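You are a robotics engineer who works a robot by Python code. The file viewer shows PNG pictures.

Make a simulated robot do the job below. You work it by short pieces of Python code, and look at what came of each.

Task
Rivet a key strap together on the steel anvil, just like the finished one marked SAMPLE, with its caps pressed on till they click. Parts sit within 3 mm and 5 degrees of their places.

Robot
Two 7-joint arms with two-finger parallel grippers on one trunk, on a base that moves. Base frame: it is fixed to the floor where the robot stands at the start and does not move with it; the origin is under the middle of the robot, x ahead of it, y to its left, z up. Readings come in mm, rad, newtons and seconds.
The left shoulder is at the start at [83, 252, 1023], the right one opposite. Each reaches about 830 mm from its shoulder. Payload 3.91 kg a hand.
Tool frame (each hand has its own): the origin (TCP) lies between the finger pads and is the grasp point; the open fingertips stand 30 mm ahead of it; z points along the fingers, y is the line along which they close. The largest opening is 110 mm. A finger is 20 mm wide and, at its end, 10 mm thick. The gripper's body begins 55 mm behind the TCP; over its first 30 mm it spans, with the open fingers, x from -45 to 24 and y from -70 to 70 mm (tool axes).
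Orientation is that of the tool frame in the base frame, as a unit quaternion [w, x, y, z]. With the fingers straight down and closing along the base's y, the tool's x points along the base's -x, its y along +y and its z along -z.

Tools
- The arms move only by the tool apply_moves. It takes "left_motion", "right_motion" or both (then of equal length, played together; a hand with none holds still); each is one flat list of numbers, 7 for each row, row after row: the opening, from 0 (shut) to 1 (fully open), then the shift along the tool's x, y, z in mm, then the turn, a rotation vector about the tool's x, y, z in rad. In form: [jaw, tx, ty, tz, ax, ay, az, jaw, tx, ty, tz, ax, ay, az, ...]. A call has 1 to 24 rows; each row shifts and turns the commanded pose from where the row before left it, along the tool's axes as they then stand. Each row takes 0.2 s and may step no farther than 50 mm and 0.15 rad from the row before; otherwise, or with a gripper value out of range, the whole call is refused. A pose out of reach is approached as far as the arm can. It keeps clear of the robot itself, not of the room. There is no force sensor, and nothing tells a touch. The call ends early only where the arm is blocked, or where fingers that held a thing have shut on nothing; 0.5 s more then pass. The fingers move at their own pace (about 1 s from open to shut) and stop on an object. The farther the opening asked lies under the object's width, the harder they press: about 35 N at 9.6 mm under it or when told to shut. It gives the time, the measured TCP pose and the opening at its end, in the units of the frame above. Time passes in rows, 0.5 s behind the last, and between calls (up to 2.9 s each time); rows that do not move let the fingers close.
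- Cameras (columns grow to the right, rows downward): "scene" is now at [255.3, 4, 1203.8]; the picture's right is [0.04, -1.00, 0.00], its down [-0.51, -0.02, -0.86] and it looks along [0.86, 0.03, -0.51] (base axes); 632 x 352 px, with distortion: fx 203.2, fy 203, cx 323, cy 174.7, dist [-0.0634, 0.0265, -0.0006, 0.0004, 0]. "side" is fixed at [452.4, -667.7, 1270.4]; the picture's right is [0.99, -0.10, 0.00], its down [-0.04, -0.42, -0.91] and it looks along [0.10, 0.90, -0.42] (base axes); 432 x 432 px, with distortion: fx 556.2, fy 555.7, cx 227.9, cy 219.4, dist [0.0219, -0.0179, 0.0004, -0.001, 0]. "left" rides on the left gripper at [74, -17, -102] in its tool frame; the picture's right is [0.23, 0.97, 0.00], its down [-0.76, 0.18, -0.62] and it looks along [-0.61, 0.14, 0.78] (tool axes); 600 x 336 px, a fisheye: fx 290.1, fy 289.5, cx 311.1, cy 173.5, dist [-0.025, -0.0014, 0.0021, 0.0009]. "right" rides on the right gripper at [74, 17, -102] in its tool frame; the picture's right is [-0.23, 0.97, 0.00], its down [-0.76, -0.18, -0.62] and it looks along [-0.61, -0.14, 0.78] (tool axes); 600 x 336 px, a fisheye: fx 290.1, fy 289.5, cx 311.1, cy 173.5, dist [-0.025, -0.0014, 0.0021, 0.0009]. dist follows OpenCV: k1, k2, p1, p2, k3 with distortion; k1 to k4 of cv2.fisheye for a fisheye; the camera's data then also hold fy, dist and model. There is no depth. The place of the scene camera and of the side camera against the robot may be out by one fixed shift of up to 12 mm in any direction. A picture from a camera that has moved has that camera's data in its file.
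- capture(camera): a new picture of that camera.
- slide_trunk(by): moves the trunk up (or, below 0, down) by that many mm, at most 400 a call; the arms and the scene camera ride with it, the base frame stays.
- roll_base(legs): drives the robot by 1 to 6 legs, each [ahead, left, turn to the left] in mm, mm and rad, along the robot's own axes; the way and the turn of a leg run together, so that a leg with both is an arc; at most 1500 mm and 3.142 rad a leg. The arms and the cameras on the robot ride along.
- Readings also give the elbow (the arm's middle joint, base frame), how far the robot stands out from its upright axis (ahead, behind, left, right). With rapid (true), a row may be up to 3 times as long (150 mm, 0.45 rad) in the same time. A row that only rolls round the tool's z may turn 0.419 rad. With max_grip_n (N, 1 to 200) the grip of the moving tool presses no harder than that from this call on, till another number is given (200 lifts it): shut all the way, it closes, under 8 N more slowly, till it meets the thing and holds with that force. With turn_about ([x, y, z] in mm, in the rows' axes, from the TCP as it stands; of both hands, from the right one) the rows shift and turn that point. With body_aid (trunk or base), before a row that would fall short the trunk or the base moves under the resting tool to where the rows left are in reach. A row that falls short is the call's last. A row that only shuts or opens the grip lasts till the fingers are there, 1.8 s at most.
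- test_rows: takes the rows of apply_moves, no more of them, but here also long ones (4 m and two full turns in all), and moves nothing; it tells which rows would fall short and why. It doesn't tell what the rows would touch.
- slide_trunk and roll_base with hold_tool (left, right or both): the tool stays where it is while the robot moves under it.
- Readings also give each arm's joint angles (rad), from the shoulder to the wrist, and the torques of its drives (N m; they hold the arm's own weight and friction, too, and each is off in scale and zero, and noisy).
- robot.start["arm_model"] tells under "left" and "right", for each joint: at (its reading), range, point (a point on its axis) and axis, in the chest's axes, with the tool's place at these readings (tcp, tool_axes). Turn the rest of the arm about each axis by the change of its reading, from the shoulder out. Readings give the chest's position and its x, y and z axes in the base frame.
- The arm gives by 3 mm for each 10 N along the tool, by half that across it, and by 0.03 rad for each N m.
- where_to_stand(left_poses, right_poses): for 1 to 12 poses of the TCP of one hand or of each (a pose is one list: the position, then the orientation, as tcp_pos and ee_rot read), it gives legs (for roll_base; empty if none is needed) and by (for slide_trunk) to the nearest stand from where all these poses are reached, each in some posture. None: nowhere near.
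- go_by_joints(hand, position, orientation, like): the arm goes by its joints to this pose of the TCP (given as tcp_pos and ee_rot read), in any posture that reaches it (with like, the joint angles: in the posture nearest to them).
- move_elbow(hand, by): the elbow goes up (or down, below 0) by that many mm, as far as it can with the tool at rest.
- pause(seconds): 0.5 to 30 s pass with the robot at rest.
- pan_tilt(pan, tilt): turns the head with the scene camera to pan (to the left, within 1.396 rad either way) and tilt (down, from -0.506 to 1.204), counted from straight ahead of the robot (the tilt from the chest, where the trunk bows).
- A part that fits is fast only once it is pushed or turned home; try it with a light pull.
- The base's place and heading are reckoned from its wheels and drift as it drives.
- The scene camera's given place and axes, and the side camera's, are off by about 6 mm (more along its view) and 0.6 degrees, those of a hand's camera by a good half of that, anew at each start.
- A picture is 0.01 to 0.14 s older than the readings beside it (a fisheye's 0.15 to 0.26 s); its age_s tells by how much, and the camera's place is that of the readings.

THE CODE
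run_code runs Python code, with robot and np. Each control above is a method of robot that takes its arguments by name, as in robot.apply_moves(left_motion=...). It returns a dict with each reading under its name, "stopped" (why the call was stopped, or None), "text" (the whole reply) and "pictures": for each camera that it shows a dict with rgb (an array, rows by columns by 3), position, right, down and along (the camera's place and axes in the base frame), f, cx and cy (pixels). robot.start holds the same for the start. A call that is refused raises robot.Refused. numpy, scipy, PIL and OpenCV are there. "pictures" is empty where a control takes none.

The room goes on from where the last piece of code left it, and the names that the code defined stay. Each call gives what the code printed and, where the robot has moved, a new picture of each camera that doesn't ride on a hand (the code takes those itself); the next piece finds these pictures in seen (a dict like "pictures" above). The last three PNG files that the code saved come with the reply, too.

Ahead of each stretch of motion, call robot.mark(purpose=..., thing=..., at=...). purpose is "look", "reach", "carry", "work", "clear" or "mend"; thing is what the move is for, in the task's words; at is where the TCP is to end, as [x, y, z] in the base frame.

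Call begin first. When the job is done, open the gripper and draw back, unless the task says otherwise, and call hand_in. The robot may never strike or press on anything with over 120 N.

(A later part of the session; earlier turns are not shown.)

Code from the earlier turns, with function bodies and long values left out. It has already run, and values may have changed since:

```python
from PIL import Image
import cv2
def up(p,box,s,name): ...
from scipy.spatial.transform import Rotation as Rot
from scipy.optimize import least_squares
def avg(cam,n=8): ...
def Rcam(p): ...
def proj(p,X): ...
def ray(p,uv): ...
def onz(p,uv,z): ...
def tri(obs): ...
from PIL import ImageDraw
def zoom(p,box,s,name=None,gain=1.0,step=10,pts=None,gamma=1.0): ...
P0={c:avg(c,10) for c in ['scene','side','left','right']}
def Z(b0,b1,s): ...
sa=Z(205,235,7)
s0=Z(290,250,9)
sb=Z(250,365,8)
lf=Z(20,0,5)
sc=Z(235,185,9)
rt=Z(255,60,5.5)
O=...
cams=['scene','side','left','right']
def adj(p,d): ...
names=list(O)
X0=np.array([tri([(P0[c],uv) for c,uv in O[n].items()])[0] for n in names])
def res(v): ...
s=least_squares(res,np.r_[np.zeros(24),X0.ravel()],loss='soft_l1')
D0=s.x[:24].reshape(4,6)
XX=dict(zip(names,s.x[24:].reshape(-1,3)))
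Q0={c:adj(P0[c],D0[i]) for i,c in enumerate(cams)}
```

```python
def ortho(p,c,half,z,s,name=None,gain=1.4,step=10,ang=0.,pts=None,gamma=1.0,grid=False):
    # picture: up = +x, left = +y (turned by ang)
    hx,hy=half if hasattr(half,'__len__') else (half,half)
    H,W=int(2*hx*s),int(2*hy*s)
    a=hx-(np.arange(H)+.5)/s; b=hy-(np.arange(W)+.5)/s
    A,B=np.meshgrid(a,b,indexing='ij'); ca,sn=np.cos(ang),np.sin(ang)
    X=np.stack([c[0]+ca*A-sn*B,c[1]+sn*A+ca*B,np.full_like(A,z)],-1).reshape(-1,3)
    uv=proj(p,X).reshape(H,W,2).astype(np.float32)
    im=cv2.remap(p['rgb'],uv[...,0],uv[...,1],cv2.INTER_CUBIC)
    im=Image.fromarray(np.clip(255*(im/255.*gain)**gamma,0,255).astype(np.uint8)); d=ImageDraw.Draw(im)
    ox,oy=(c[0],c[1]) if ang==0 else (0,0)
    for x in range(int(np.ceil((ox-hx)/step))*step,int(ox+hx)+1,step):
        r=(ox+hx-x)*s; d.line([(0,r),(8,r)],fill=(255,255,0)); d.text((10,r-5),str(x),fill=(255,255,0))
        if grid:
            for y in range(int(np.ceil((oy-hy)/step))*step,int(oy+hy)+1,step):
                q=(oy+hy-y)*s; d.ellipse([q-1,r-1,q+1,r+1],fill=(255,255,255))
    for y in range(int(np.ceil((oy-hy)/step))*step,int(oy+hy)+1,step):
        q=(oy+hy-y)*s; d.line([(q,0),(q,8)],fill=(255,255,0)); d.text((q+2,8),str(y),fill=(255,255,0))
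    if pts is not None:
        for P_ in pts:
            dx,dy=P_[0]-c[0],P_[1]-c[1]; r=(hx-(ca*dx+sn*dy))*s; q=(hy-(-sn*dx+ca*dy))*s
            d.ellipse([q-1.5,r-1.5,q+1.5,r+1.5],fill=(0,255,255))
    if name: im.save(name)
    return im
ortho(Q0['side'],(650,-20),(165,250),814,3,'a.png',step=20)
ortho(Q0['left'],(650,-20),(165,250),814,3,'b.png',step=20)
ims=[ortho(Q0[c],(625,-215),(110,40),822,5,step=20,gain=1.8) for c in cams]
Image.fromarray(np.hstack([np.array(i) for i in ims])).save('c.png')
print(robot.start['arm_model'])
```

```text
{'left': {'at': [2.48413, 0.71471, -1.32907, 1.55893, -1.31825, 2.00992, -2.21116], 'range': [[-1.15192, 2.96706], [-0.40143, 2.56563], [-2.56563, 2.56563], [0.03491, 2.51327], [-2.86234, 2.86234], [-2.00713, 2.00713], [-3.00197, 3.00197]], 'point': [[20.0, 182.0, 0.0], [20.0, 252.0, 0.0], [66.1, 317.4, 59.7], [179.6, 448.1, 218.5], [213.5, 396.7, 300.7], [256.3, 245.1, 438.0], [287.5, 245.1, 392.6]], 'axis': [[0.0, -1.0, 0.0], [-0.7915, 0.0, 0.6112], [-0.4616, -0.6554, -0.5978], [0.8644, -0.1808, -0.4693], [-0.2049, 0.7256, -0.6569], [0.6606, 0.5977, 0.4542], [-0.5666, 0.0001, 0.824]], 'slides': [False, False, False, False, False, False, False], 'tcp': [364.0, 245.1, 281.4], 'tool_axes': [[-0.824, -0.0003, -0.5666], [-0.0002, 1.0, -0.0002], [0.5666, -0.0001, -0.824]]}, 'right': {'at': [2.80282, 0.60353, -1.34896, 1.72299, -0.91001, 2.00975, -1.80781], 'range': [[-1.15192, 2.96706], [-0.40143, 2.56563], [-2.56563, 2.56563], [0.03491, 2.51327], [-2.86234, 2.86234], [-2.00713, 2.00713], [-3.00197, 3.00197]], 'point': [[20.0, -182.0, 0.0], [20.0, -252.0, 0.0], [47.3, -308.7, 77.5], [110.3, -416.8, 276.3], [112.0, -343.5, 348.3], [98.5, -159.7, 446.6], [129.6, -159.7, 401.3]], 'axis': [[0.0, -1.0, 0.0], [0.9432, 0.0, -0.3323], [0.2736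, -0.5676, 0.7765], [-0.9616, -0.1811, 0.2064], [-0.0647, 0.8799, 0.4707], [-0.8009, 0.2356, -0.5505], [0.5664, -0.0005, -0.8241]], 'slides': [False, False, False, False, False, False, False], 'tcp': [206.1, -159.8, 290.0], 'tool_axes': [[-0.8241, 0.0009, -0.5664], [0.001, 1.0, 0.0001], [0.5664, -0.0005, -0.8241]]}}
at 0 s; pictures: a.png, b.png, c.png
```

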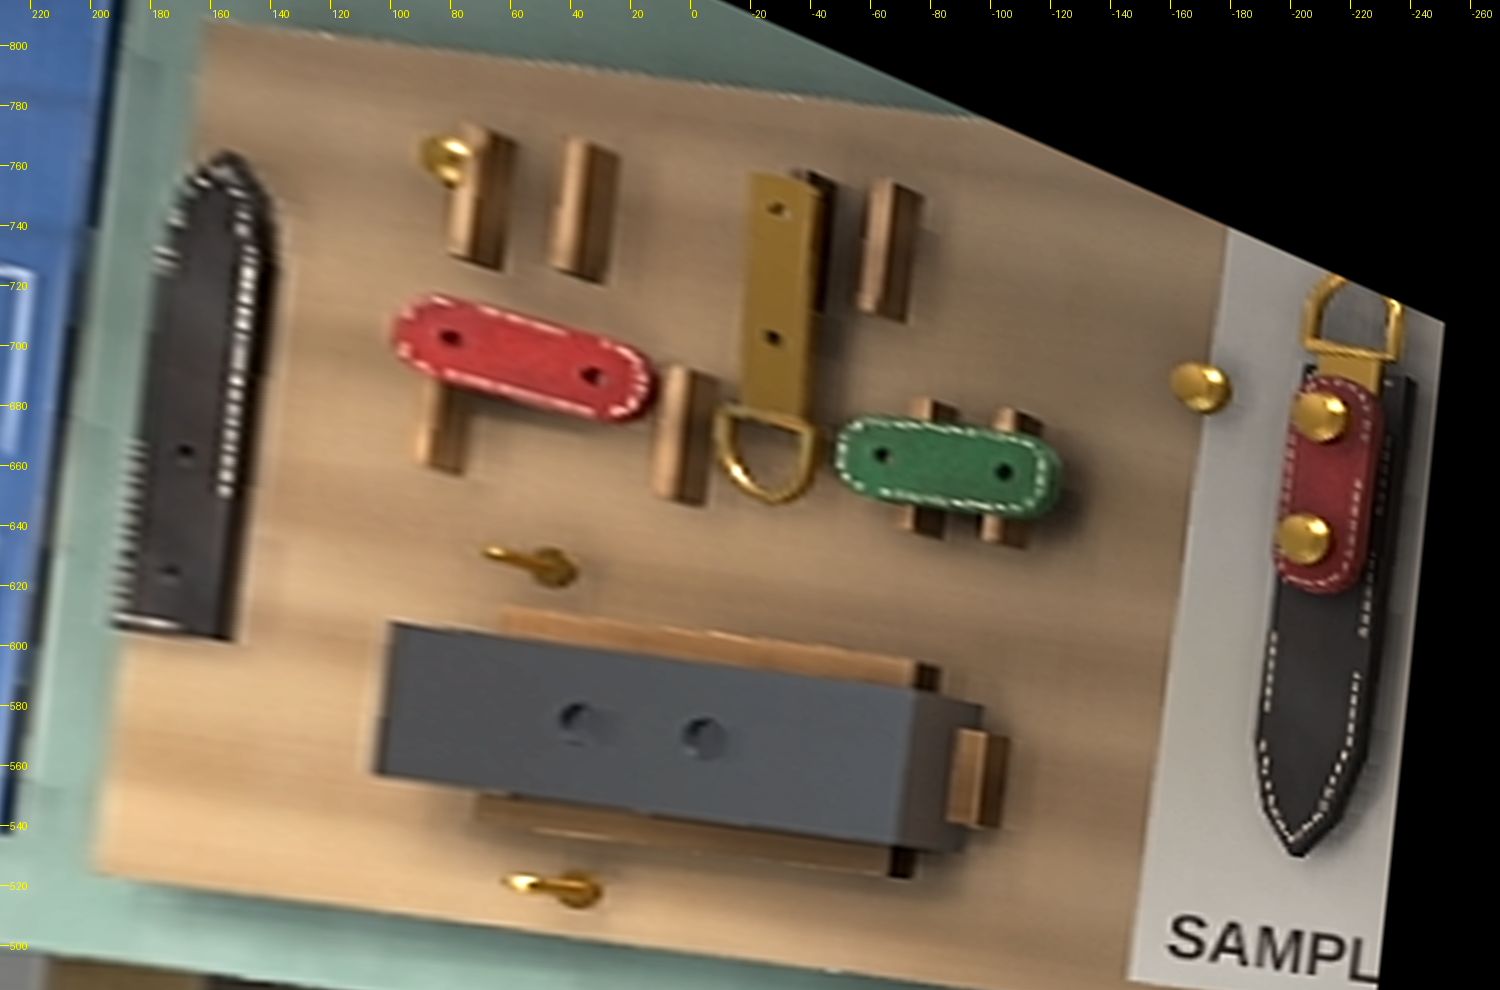

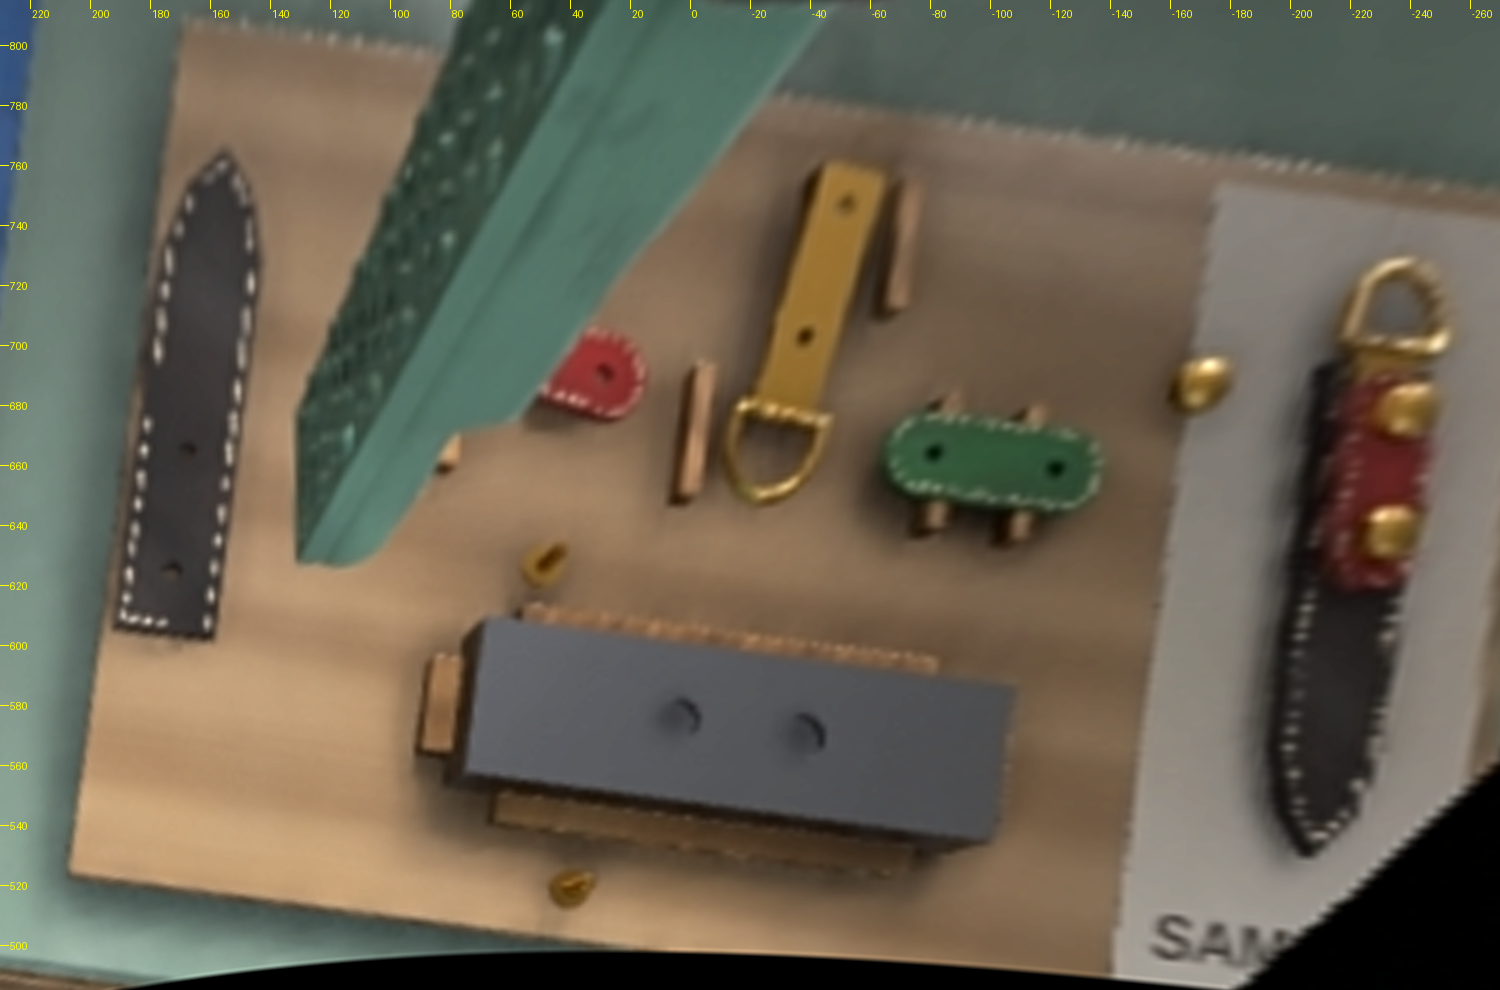

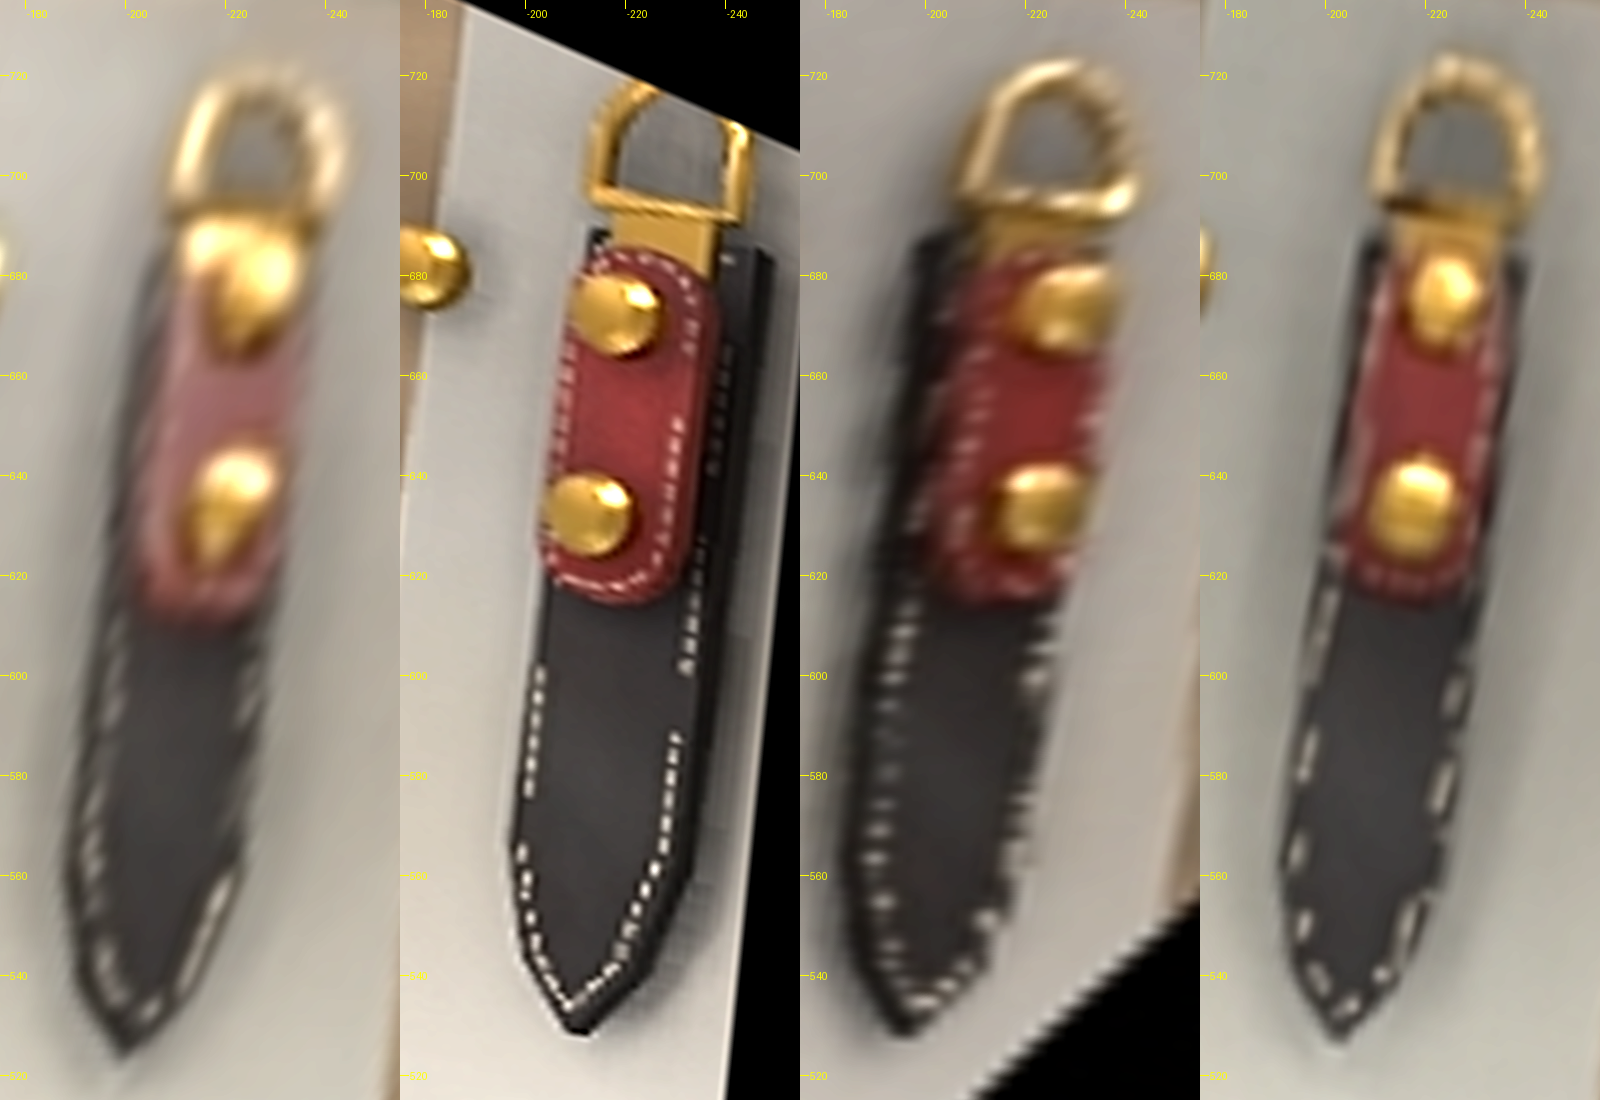

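```python
RD=np.diag([-1.,1,-1])
def Ryaw(deg,tilt=0,roll=0): return Rot.from_euler('z',deg,degrees=True).as_matrix()@RD@Rot.from_euler('y',tilt,degrees=True).as_matrix()@Rot.from_euler('x',roll,degrees=True).as_matrix()
def quat(R): q=Rot.from_matrix(R).as_quat(); return [float(q[3]),float(q[0]),float(q[1]),float(q[2])]
def q2R(q): return Rot.from_quat([q[1],q[2],q[3],q[0]]).as_matrix()
def pose(p,yaw,t=0): return [float(v) for v in p]+quat(Ryaw(yaw,t))
LP=[pose((518,40,845),-7),pose((626,48,845),-7),pose((565,-26,900),-7),pose((660,168,841),-7),pose((568,-6,860),83),pose((718,-39,850),-13),pose((718,-39,900),-13),pose((693,49,845),76),pose((761,80,841),83),pose((761,80,900),83)]
RP=[pose((686,-170,841),0),pose((565,-26,870),0)]
print(robot.where_to_stand(left_poses=LP)['text'])
print(robot.where_to_stand(left_poses=LP,right_poses=RP)['text'])
print(robot.where_to_stand(left_poses=LP+[pose((686,-170,841),83)])['text'])
# table and shelves
Image.fromarray(P0['right']['rgb']).resize((1500,840),Image.LANCZOS).save('a.png')
Image.fromarray(P0['scene']['rgb']).resize((1580,880),Image.LANCZOS).save('b.png')
for uv in [(137,262),(300,296),(500,335)]: print(onz(Q0['scene'],uv,800))
```

```text
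legs: [[150.0, 0.0, 0.0], [0.0, 0.0, -0.262]]
by: 0.0
legs: [[150.0, -150.0, 0.0]]
by: 0.0
legs: [[150.0, -150.0, 0.0]]
by: -100.0
[519.02 446.45 800.  ]
[463.85  63.47 800.  ]
[ 410.45 -282.7   800.  ]
at 0 s; pictures: scene, side, a.png, b.png
```

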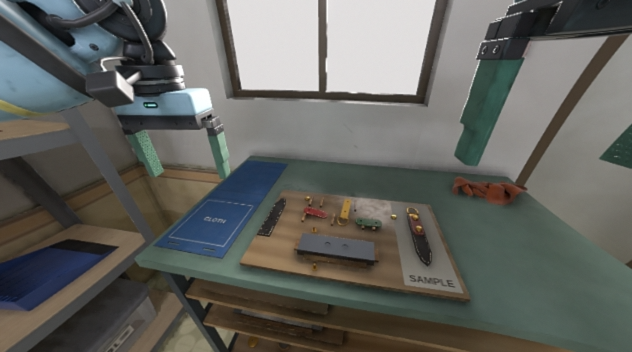

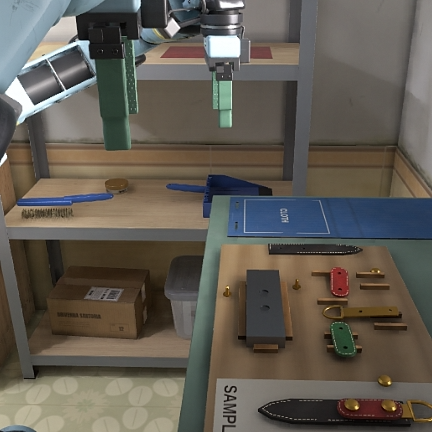

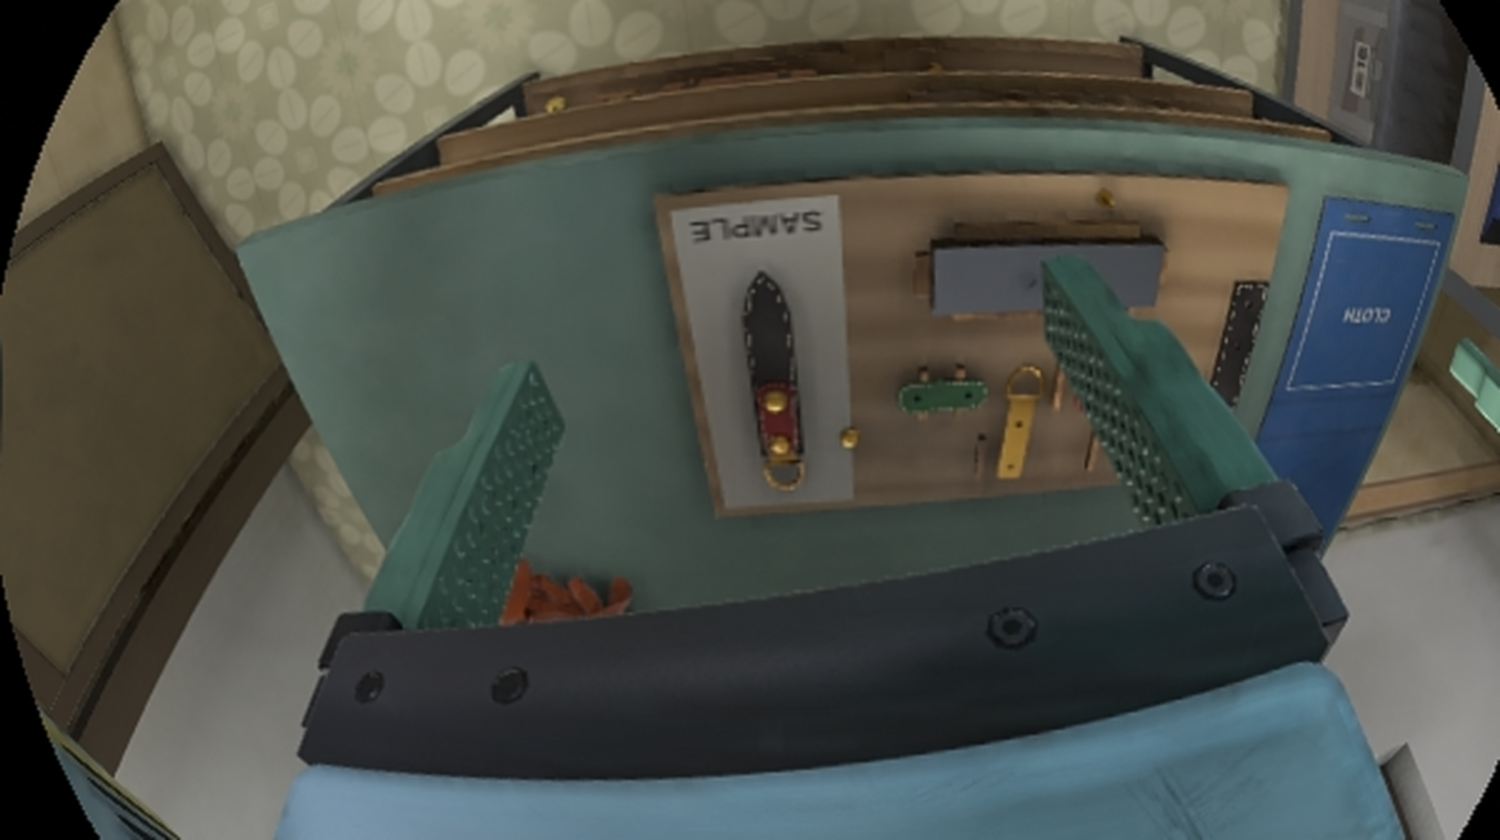

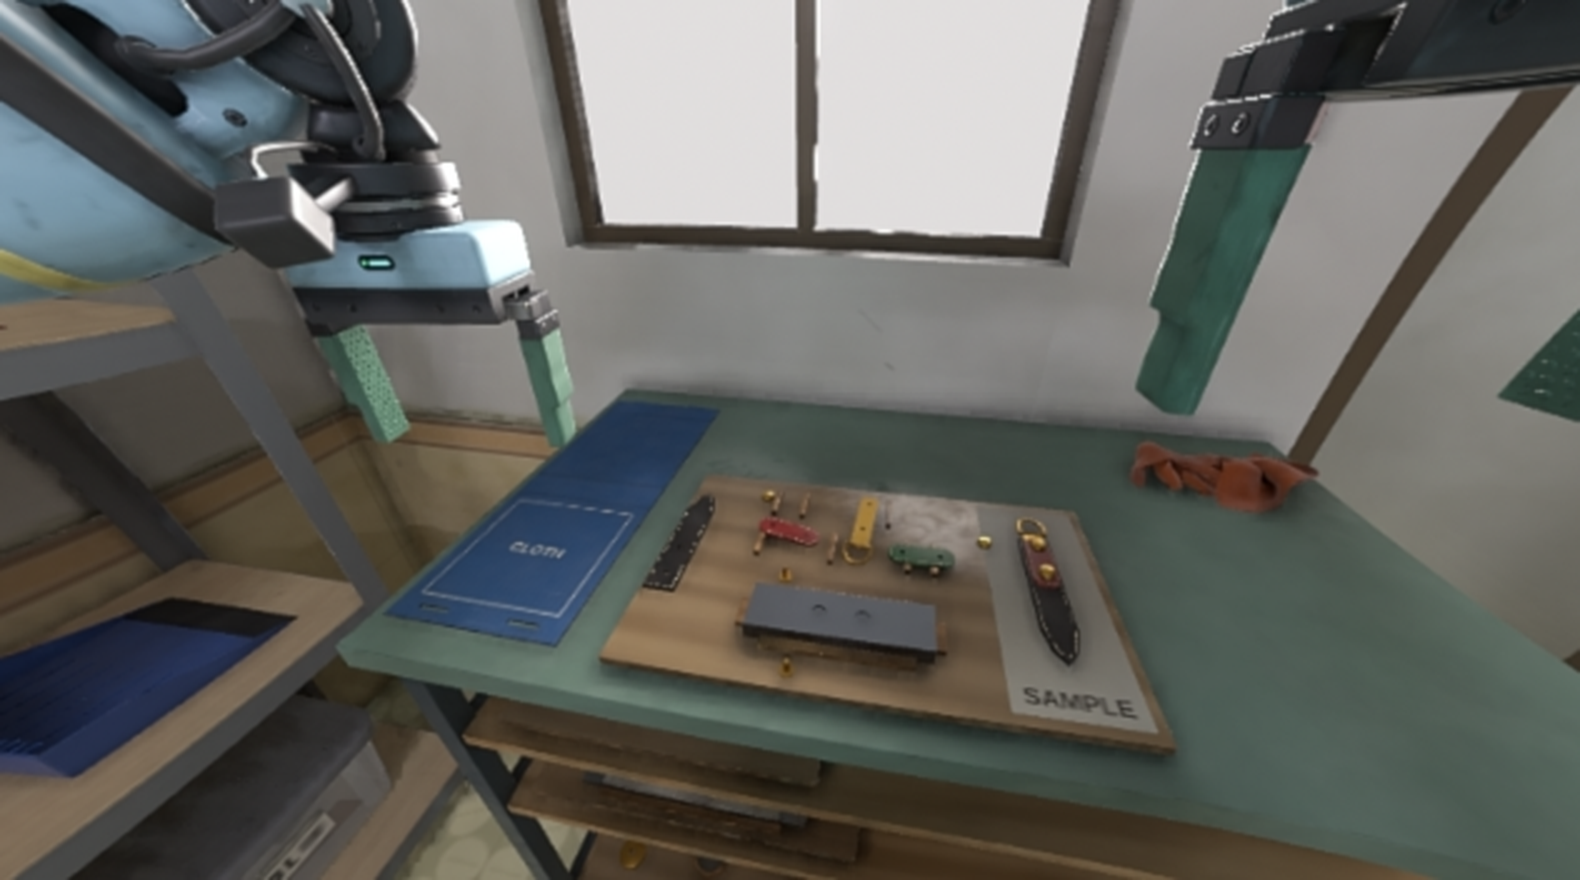

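```python
AM=robot.start['arm_model']
def fk(h,q):
    m=AM[h]; R=np.eye(3); t=np.zeros(3); pts=[]
    for i in range(7):
        a=np.array(m['axis'][i]);a=a/np.linalg.norm(a);p=np.array(m['point'][i])
        pts.append(R@p+t)
        Ri=cv2.Rodrigues(a*(q[i]-m['at'][i]))[0]
        t=R@(p-Ri@p)+t; R=R@Ri
    return R@np.array(m['tcp'])+t, R@np.array(m['tool_axes']).T, pts
C0=np.array(robot.start['chest position']);CR0=np.array(robot.start['chest axes']).T
def ik(h,p,R,C,CR,q0):
    rg=np.array(AM[h]['range']); pc=CR.T@(np.array(p)-C); Rc=CR.T@R
    def f(q):
        a,B,_=fk(h,q); return np.r_[a-pc,300*Rot.from_matrix(B@Rc.T).as_rotvec(),1.0*(q-q0)]
    s=least_squares(f,np.clip(q0,rg[:,0]+.06,rg[:,1]-.06),bounds=(rg[:,0]+.05,rg[:,1]-.05),max_nfev=60)
    return s.x,np.linalg.norm(s.fun[:6])
for z in (200,300,400,500): print(onz(Q0['side'],(18,428),z),onz(Q0['side'],(32,431),z))
for st in [(100,-100,-.14),(80,-150,-.14),(90,-120,-.26),(100,-20,-.26),(90,-60,-.35)]:
    Rz=Rot.from_euler('z',st[2]).as_matrix(); C=Rz@C0+[st[0],st[1],0]; CR=Rz@CR0
    print(st,'edge dist',np.dot([464-st[0],63.5-st[1]],[np.cos(.14),-np.sin(.14)]))
    q=np.array(AM['left']['at'])
    for P_ in LP+[pose((686,-170,841),0),pose((686,-170,890),0)]:
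        q,e=ik('left',P_[:3],q2R(P_[3:]),C,CR,q); print('  ',P_[:3],q,round(e,1))
zoom(P0['side'],(0,330,200,432),6,'a.png')
```

```text
[ 26.55 432.05 200.  ] [ 63.68 418.15 200.  ]
[ 66.48 328.89 300.  ] [100.13 316.29 300.  ]
[106.41 225.73 400.  ] [136.58 214.43 400.  ]
[146.34 122.57 500.  ] [173.02 112.57 500.  ]
(100, -100, -0.14) edge dist 337.62332337706727
   [518.0, 40.0, 845.0] [ 2.12  0.9  -1.47  2.3  -1.55  1.64 -1.72] 0.0
   [626.0, 48.0, 845.0] [ 2.13  0.83 -1.48  1.91 -1.58  1.64 -2.04] 0.0
   [565.0, -26.0, 900.0] [ 2.24  0.65 -1.43  2.03 -1.45  1.71 -1.74] 0.0
   [660.0, 168.0, 841.0] [ 2.14  1.06 -1.5   1.81 -1.58  1.61 -2.38] 0.0
   [568.0, -6.0, 860.0] [ 2.21  0.72 -1.52  2.06 -1.52  1.62 -0.21] 0.0
   [718.0, -39.0, 850.0] [ 2.19  0.46 -1.55  1.38 -1.56  1.61 -2.3 ] 0.0
   [718.0, -39.0, 900.0] [ 2.26  0.45 -1.51  1.36 -1.51  1.69 -2.31] 0.0
   [693.0, 49.0, 845.0] [ 2.18  0.73 -1.55  1.62 -1.56  1.6  -0.78] 0.0
   [761.0, 80.0, 841.0] [ 2.18  0.65 -1.55  1.3  -1.57  1.59 -0.91] 0.0
   [761.0, 80.0, 900.0] [ 2.27  0.64 -1.53  1.27 -1.53  1.69 -0.92] 0.0
   [686.0, -170.0, 841.0] [ 2.18  0.14 -1.56  1.21 -1.57  1.59 -1.93] 0.0
   [686.0, -170.0, 890.0] [ 2.25  0.13 -1.52  1.19 -1.52  1.66 -1.94] 0.0
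(80, -150, -0.14) edge dist 350.4504875691082
   [518.0, 40.0, 845.0] [ 2.14  1.05 -1.48  2.27 -1.55  1.62 -1.9 ] 0.0
   [626.0, 48.0, 845.0] [ 2.14  0.93 -1.49  1.86 -1.57  1.63 -2.19] 0.0
   [565.0, -26.0, 900.0] [ 2.25  0.79 -1.45  2.02 -1.45  1.71 -1.88] 0.0
   [660.0, 168.0, 841.0] [ 2.15  1.12 -1.52  1.69 -1.58  1.61 -2.55] 0.0
   [568.0, -6.0, 860.0] [ 2.21  0.86 -1.53  2.05 -1.52  1.62 -0.36] 0.0
   [718.0, -39.0, 850.0] [ 2.19  0.55 -1.55  1.36 -1.56  1.6  -2.42] 0.0
   [718.0, -39.0, 900.0] [ 2.27  0.54 -1.52  1.33 -1.51  1.69 -2.43] 0.0
   [693.0, 49.0, 845.0] [ 2.19  0.8  -1.56  1.56 -1.56  1.59 -0.92] 0.0
   [761.0, 80.0, 841.0] [ 2.18  0.69 -1.56  1.19 -1.57  1.59 -1.06] 0.0
   [761.0, 80.0, 900.0] [ 2.28  0.68 -1.54  1.16 -1.53  1.69 -1.07] 0.0
   [686.0, -170.0, 841.0] [ 2.18  0.26 -1.56  1.26 -1.57  1.59 -2.  ] 0.0
   [686.0, -170.0, 890.0] [ 2.25  0.25 -1.52  1.24 -1.52  1.66 -2.  ] 0.0
(90, -120, -0.26) edge dist 344.73462104630886
   [518.0, 40.0, 845.0] [ 2.15  1.16 -1.5   2.4  -1.54  1.61 -1.76] 0.0
   [626.0, 48.0, 845.0] [ 2.15  1.07 -1.5   2.01 -1.56  1.62 -2.06] 0.0
   [565.0, -26.0, 900.0] [ 2.26  0.89 -1.45  2.14 -1.42  1.7  -1.74] 0.0
   [660.0, 168.0, 841.0] [ 2.16  1.3  -1.53  1.87 -1.57  1.6  -2.43] 0.0
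   [568.0, -6.0, 860.0] [ 2.23  0.97 -1.55  2.17 -1.5   1.61 -0.22] 0.0
   [718.0, -39.0, 850.0] [ 2.2   0.7  -1.56  1.53 -1.55  1.6  -2.28] 0.0
   [718.0, -39.0, 900.0] [ 2.28  0.69 -1.53  1.51 -1.5   1.68 -2.29] 0.0
   [693.0, 49.0, 845.0] [ 2.2   0.97 -1.58  1.73 -1.55  1.59 -0.79] 0.0
   [761.0, 80.0, 841.0] [ 2.2   0.89 -1.58  1.41 -1.56  1.58 -0.91] 0.0
   [761.0, 80.0, 900.0] [ 2.29  0.88 -1.55  1.39 -1.52  1.69 -0.92] 0.0
   [686.0, -170.0, 841.0] [ 2.19  0.39 -1.57  1.41 -1.56  1.58 -1.86] 0.0
   [686.0, -170.0, 890.0] [ 2.26  0.38 -1.53  1.39 -1.5   1.66 -1.87] 0.0
(100, -20, -0.26) edge dist 348.78677254860617
   [518.0, 40.0, 845.0] [ 2.12  0.79 -1.47  2.3  -1.56  1.64 -1.5 ] 0.0
   [626.0, 48.0, 845.0] [ 2.13  0.79 -1.47  1.94 -1.58  1.64 -1.85] 0.0
   [565.0, -26.0, 900.0] [ 2.23  0.58 -1.43  1.99 -1.45  1.71 -1.58] 0.0
   [660.0, 168.0, 841.0] [ 2.13  1.09 -1.49  1.92 -1.58  1.62 -2.17] 0.0
   [568.0, -6.0, 860.0] [ 2.2   0.65 -1.51  2.04 -1.52  1.63 -0.04] 0.0
   [718.0, -39.0, 850.0] [ 2.19  0.45 -1.54  1.38 -1.57  1.61 -2.17] 0.0
   [718.0, -39.0, 900.0] [ 2.26  0.44 -1.5   1.36 -1.51  1.69 -2.18] 0.0
   [693.0, 49.0, 845.0] [ 2.18  0.73 -1.54  1.67 -1.56  1.6  -0.61] 0.0
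   [761.0, 80.0, 841.0] [ 2.17  0.69 -1.55  1.39 -1.57  1.6  -0.73] 0.0
   [761.0, 80.0, 900.0] [ 2.27  0.68 -1.51  1.37 -1.52  1.7  -0.74] 0.0
   [686.0, -170.0, 841.0] [ 2.18  0.08 -1.55  1.1  -1.57  1.59 -1.87] 0.0
   [686.0, -170.0, 890.0] [ 2.25  0.08 -1.51  1.08 -1.53  1.66 -1.88] 0.0
(90, -60, -0.35) edge dist 353.10720792496306
   [518.0, 40.0, 845.0] [ 2.14  1.08 -1.49  2.41 -1.54  1.62 -1.58] 0.0
   [626.0, 48.0, 845.0] [ 2.14  1.05 -1.49  2.05 -1.56  1.62 -1.92] 0.0
   [565.0, -26.0, 900.0] [ 2.26  0.84 -1.45  2.13 -1.42  1.7  -1.61] 0.0
   [660.0, 168.0, 841.0] [ 2.15  1.33 -1.52  1.96 -1.56  1.6  -2.28] 0.0
   [568.0, -6.0, 860.0] [ 2.23  0.91 -1.54  2.18 -1.5   1.61 -0.08] 0.0
   [718.0, -39.0, 850.0] [ 2.2   0.7  -1.56  1.55 -1.55  1.6  -2.17] 0.0
   [718.0, -39.0, 900.0] [ 2.28  0.69 -1.52  1.52 -1.5   1.69 -2.18] 0.0
   [693.0, 49.0, 845.0] [ 2.2   0.97 -1.57  1.78 -1.55  1.59 -0.66] 0.0
   [761.0, 80.0, 841.0] [ 2.19  0.93 -1.58  1.49 -1.56  1.58 -0.78] 0.0
   [761.0, 80.0, 900.0] [ 2.29  0.91 -1.54  1.47 -1.51  1.7  -0.78] 0.0
   [686.0, -170.0, 841.0] [ 2.19  0.36 -1.57  1.35 -1.56  1.58 -1.8 ] 0.0
   [686.0, -170.0, 890.0] [ 2.26  0.35 -1.53  1.34 -1.51  1.66 -1.8 ] 0.0
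at 0 s; pictures: a.png
```

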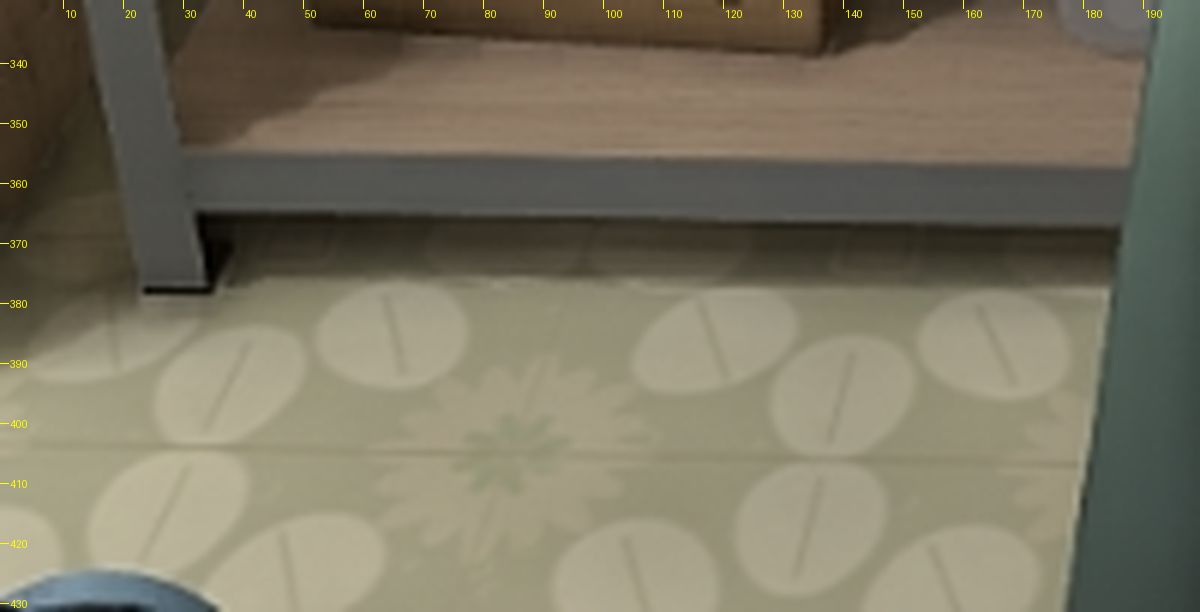

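```python
for uv in [(50,5),(100,2),(200,2),(300,2)]: print(onz(P0['right'],uv,0))
th=-0.18
# chord of the arc = leg turned by th/2
leg=Rot.from_euler('z',-th/2).apply([88,-105,0])
end=Rot.from_euler('z',th).apply([526,247,1060])+[88,-105,0]
robot.mark(purpose='reach',thing='rivet posts and the other key strap parts',at=[float(v) for v in end])
r=robot.roll_base(legs=[[float(leg[0]),float(leg[1]),th]])
print(r['text']); last=r
```

```text
[ -180.61 -1501.62     0.  ]
[   17.8  -1135.73     0.  ]
[ 271.91 -622.7     0.  ]
[ 409.56 -209.29    0.  ]
time: 1.9
left_tcp_pos: [646.7, 48.3, 1059.3]
left_ee_rot: [0.0, 0.086, 0.996, 0.0]
left_gripper_width: 109.8
left_joint angles: [2.484, 0.716, -1.328, 1.559, -1.318, 2.011, -2.211]
left_joint torques: [16.76, -3.26, 7.93, -0.79, -0.02, -0.18, -0.05]
left_elbow: [496.6, 279.1, 1113.6]
right_tcp_pos: [454.2, -330.1, 1156.4]
right_ee_rot: [0.0, 0.086, 0.996, 0.0]
right_gripper_width: 110.2
right_joint angles: [2.803, 0.604, -1.349, 1.723, -0.909, 2.011, -1.808]
right_joint torques: [12.43, -1.28, 5.87, -3.69, -0.06, -0.14, -0.02]
right_elbow: [323.4, -567.5, 1200.8]
trunk travel left (down, up): [-283.0, 231.0]
robot x, y, heading: [86.3, -103.8, -0.169]
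stands out: [579.0, 318.0, 523.0, 489.0]
chest position: [152.0, -115.8, 1034.8]
chest axes: [[0.8118, -0.1407, -0.5667], [0.171, 0.9853, 0.0004], [0.5583, -0.0972, 0.8239]]
head pan, tilt: [0.037, 0.532]
at 2 s; pictures: scene, side
```

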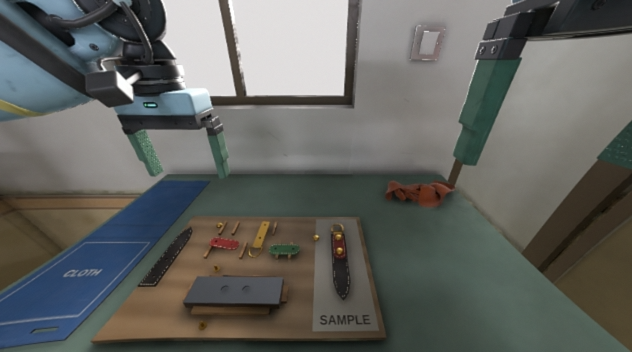

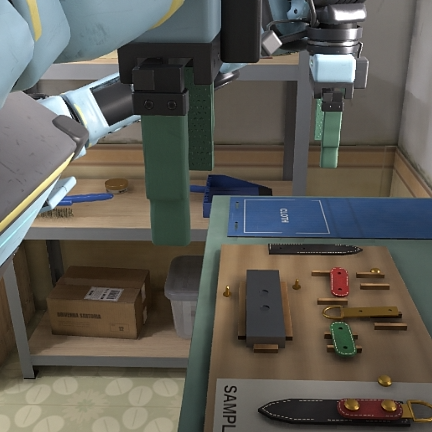

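```python
S={}
def snap(name,cams=('left',),n=6):
    d={}
    for c in cams: d[c]=avg(c,n)
    d['r']={k:v for k,v in last.items() if k!='pictures'}
    S[name]=d; return d
r=robot.capture(camera='left'); print(r.keys())
d=snap('s1',cams,8)
for c in cams: print(c,d[c]['position'],d[c]['along'])
zoom(d['left'],(0,0,600,336),2.6,'a.png',step=20,gain=1.2)
zoom(d['scene'],(85,205,395,352),5,'b.png',gain=1.5)
zoom(d['right'],(300,0,600,230),4.5,'c.png',gain=1.5)
```

```text
dict_keys(['stopped', 'text', 'taken', 'pictures'])
scene [ 338.9 -143.3 1203.7] [ 0.85 -0.12 -0.51]
side [ 452.4 -667.7 1270.4] [ 0.1   0.9  -0.42]
left [ 570.8   43.7 1162.2] [ 0.62  0.04 -0.78]
right [ 385.8 -299.5 1258.7] [ 0.57 -0.24 -0.78]
at 2 s; pictures: a.png, b.png, c.png
```

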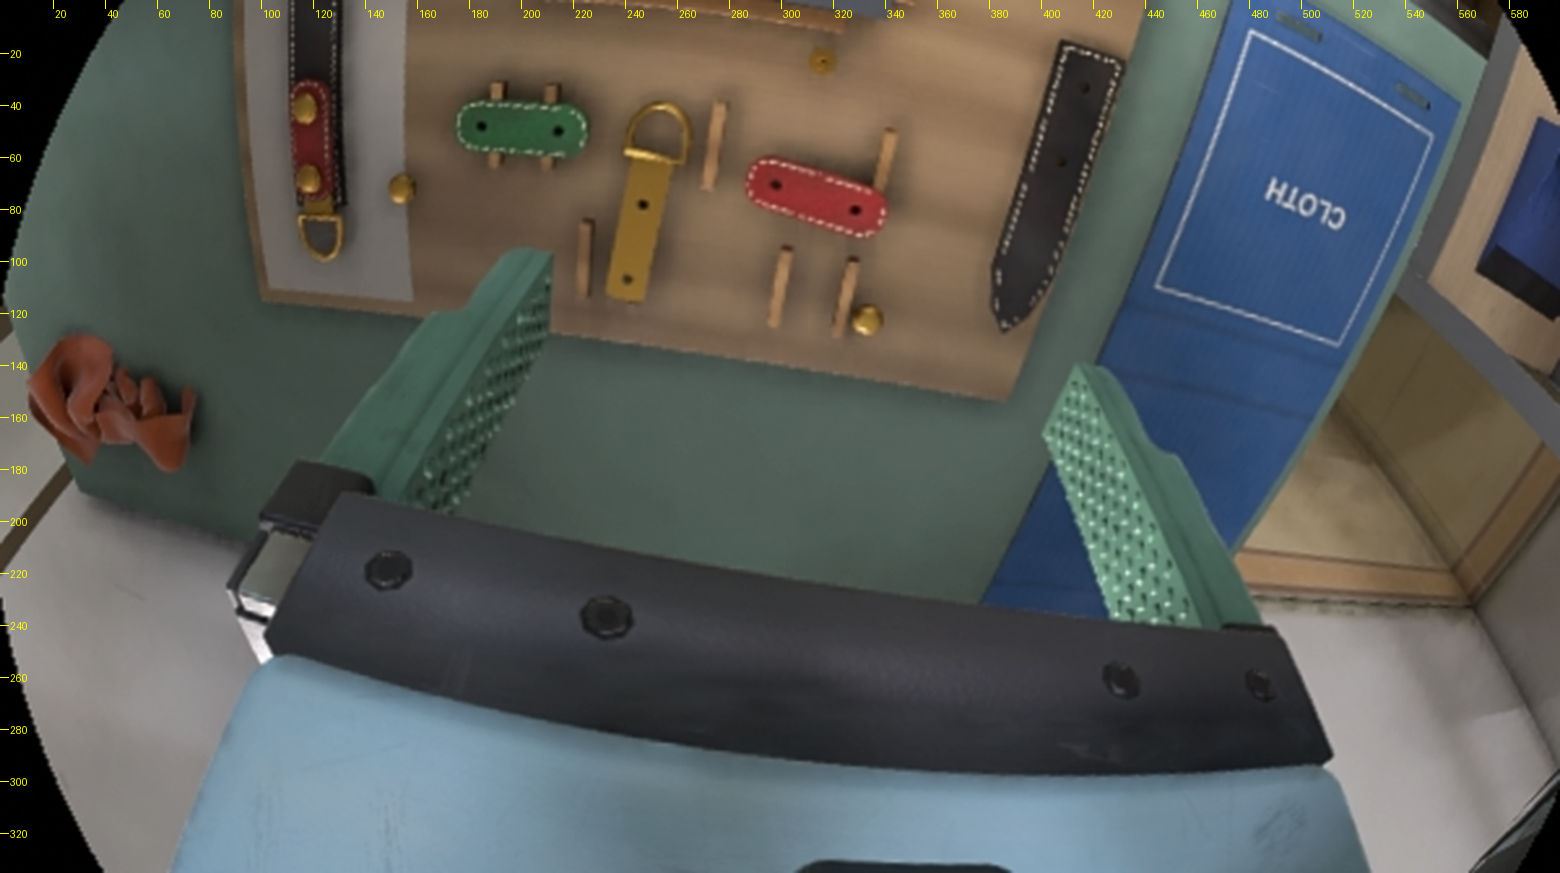

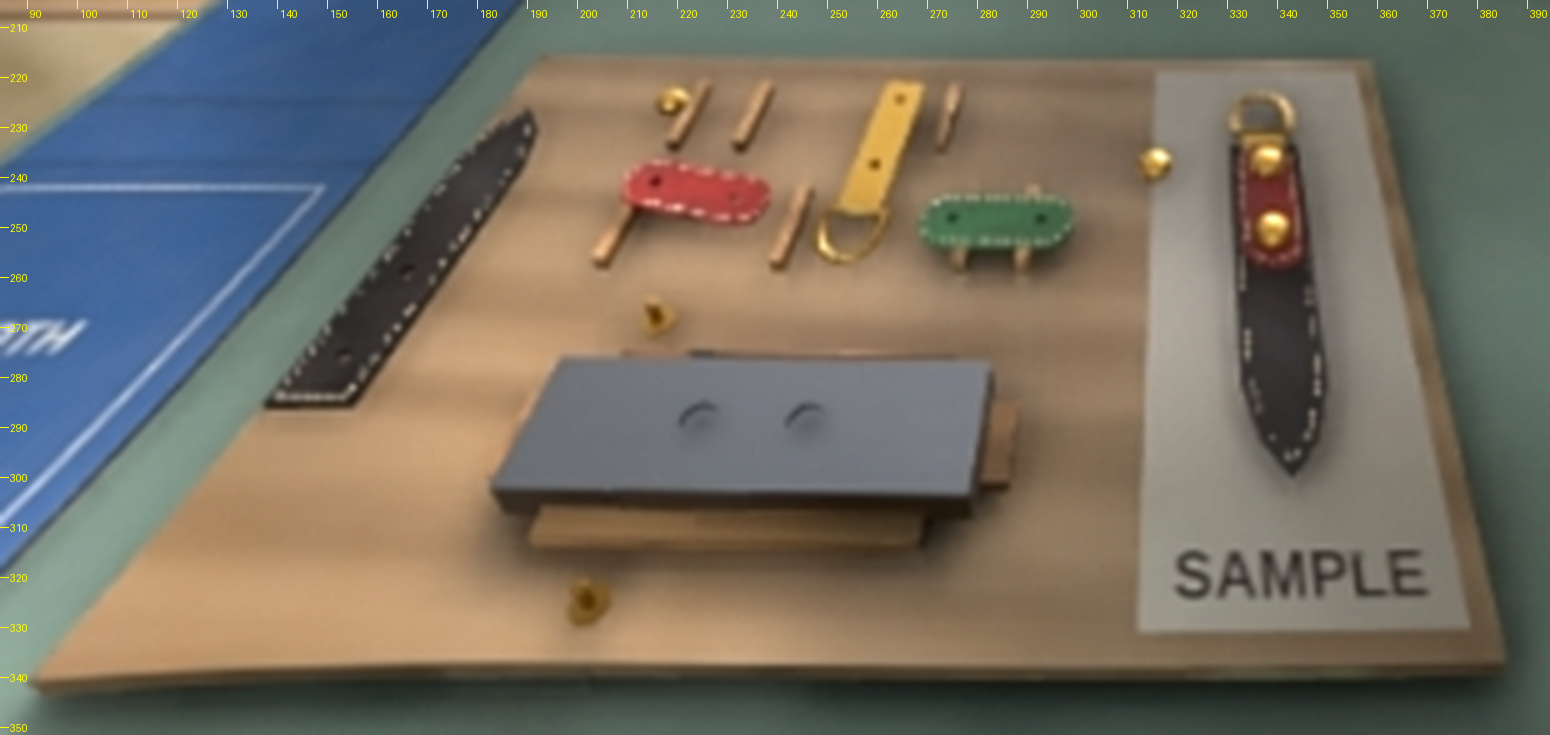

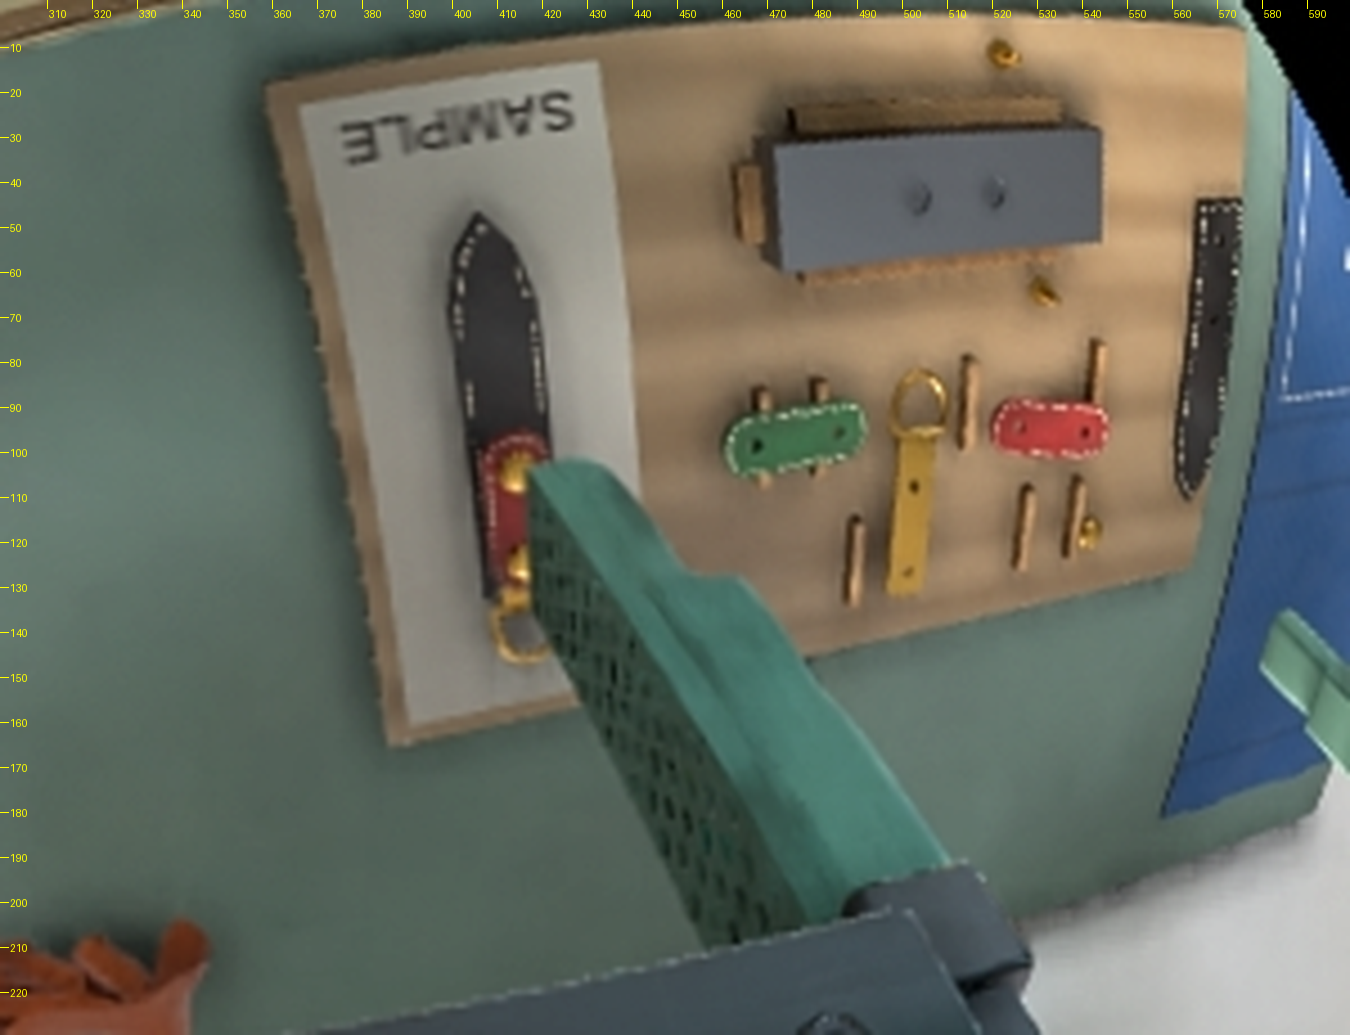

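```python
from scipy.spatial.transform import Slerp
CMD={'p':np.array(last['left_tcp_pos'],float),'R':q2R(last['left_ee_rot']),'j':1.0}
def path_rows(poses,jaws):
    p,R=CMD['p'],CMD['R'];rows=[]
    for (p2,R2),j in zip(poses,jaws):
        rows+=[float(j)]+[float(v) for v in R.T@(p2-p)]+[float(v) for v in Rot.from_matrix(R.T@R2).as_rotvec()]; p,R=p2,R2
    return rows
def run(poses,jaws,quiet=False,**kw):
    global last
    r=robot.apply_moves(left_motion=path_rows(poses,jaws),**kw); last=r
    CMD['p'],CMD['R']=poses[-1]; CMD['j']=jaws[-1]
    Rm=q2R(r['left_ee_rot'])
    print('t',r['time'],'stopped',r['stopped'],'cmd',CMD['p'],'tcp',r['left_tcp_pos'],'drot',Rot.from_matrix(Rm@CMD['R'].T).as_rotvec()*57.3,'w',r['left_gripper_width'])
    if not quiet: print('  q',r['left_joint angles'],'tau',r['left_joint torques'],'chest',r['chest position'],r['robot x, y, heading'])
    return r
def line(p2,R2=None,n=None,p1=None,R1=None,v=35.,ease=True):
    p1=CMD['p'] if p1 is None else np.array(p1,float); R1=CMD['R'] if R1 is None else R1
    p2=np.array(p2,float); R2=R1 if R2 is None else R2
    rv=Rot.from_matrix(R1.T@R2).as_rotvec()
    if n is None: n=int(max(1,np.ceil(1.3*np.linalg.norm(p2-p1)/v),np.ceil(1.3*np.linalg.norm(rv)/.14)))
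    t=np.arange(1,n+1)/n
    if ease: t=.45*t+.55*(3*t*t-2*t**3)
    return [(p1+(p2-p1)*u,R1@Rot.from_rotvec(rv*u).as_matrix()) for u in t]
def bez(ctrl,R2=None,n=None,v=40.,r0=0.,r1=1.,p1=None,R1=None):
    p1=CMD['p'] if p1 is None else np.array(p1,float); R1=CMD['R'] if R1 is None else R1
    from scipy.special import comb
    C=np.array([p1]+[np.array(c,float) for c in ctrl]);k=len(C)-1
    R2=R1 if R2 is None else R2; rv=Rot.from_matrix(R1.T@R2).as_rotvec()
    u=np.linspace(0,1,400); B=sum(comb(k,i)*(u**i*(1-u)**(k-i))[:,None]*C[i] for i in range(k+1))
    L=np.r_[0,np.cumsum(np.linalg.norm(np.diff(B,axis=0),axis=1))]
    if n is None: n=int(max(3,np.ceil(1.3*L[-1]/v),np.ceil(1.3*np.linalg.norm(rv)/.145/(r1-r0))))
    t=np.arange(1,n+1)/n; t=.45*t+.55*(3*t*t-2*t**3)
    return [(np.array([np.interp(s*L[-1],L,B[:,i]) for i in range(3)]),R1@Rot.from_rotvec(rv*np.clip((s-r0)/(r1-r0),0,1)).as_matrix()) for s in t]
def go(poses,w=None,**kw):
    j=CMD['j'] if w is None else w/110.
    return run(poses,[j]*len(poses),**kw)
ps=bez([(540,41,990),(518.5,39.8,892)],Ryaw(-7.5))
print(robot.test_rows(left_motion=path_rows(ps,[.2]*len(ps)))['text'])
robot.mark(purpose='reach',thing='first rivet post',at=[518.5,39.8,846.])
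r=go(ps,24); print(r['text'], r['pictures'].keys())
d=snap('s2',('left','side','scene','right'),6)
zoom(d['left'],(0,0,600,336),2.6,'a.png',step=20,gain=1.2,pts=proj(d['left'],np.array(list(XX.values()))))
```

```text
every row is in reach
t 3.8 stopped None cmd [518.5  39.8 892. ] tcp [517.4, 39.8, 891.0] drot [ 0.09 -0.35  0.16] w 23.8
  q [2.361, 0.951, -1.573, 2.276, -1.393, 1.616, -1.77] tau [12.75, -1.66, 7.71, -0.7, 0.06, -0.27, -0.11] chest [152.3, -114.0, 1032.9] [86.5, -104.0, -0.171]
time: 3.8
left_tcp_pos: [517.4, 39.8, 891.0]
left_ee_rot: [0.003, 0.064, 0.998, 0.001]
left_gripper_width: 23.8
left_joint angles: [2.361, 0.951, -1.573, 2.276, -1.393, 1.616, -1.77]
left_joint torques: [12.75, -1.66, 7.71, -0.7, 0.06, -0.27, -0.11]
left_elbow: [466.2, 343.4, 1061.2]
right_tcp_pos: [454.0, -329.9, 1156.7]
right_ee_rot: [0.0, 0.086, 0.996, 0.0]
right_gripper_width: 110.2
right_joint angles: [2.805, 0.602, -1.347, 1.721, -0.909, 2.011, -1.808]
right_joint torques: [12.2, -1.23, 5.81, -3.57, -0.11, -0.16, 0.02]
right_elbow: [325.7, -570.7, 1201.2]
left joints allow a turn about the tool's z of: [1.222, -4.712]
trunk travel left (down, up): [-283.0, 231.0]
robot x, y, heading: [86.5, -104.0, -0.171]
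stands out: [446.0, 318.0, 569.0, 488.0]
chest position: [152.3, -114.0, 1032.9]
chest axes: [[0.8116, -0.141, -0.567], [0.1711, 0.9853, 0.0], [0.5587, -0.097, 0.8237]]
head pan, tilt: [0.037, 0.531] dict_keys([])
at 4 s; pictures: scene, side, a.png
```

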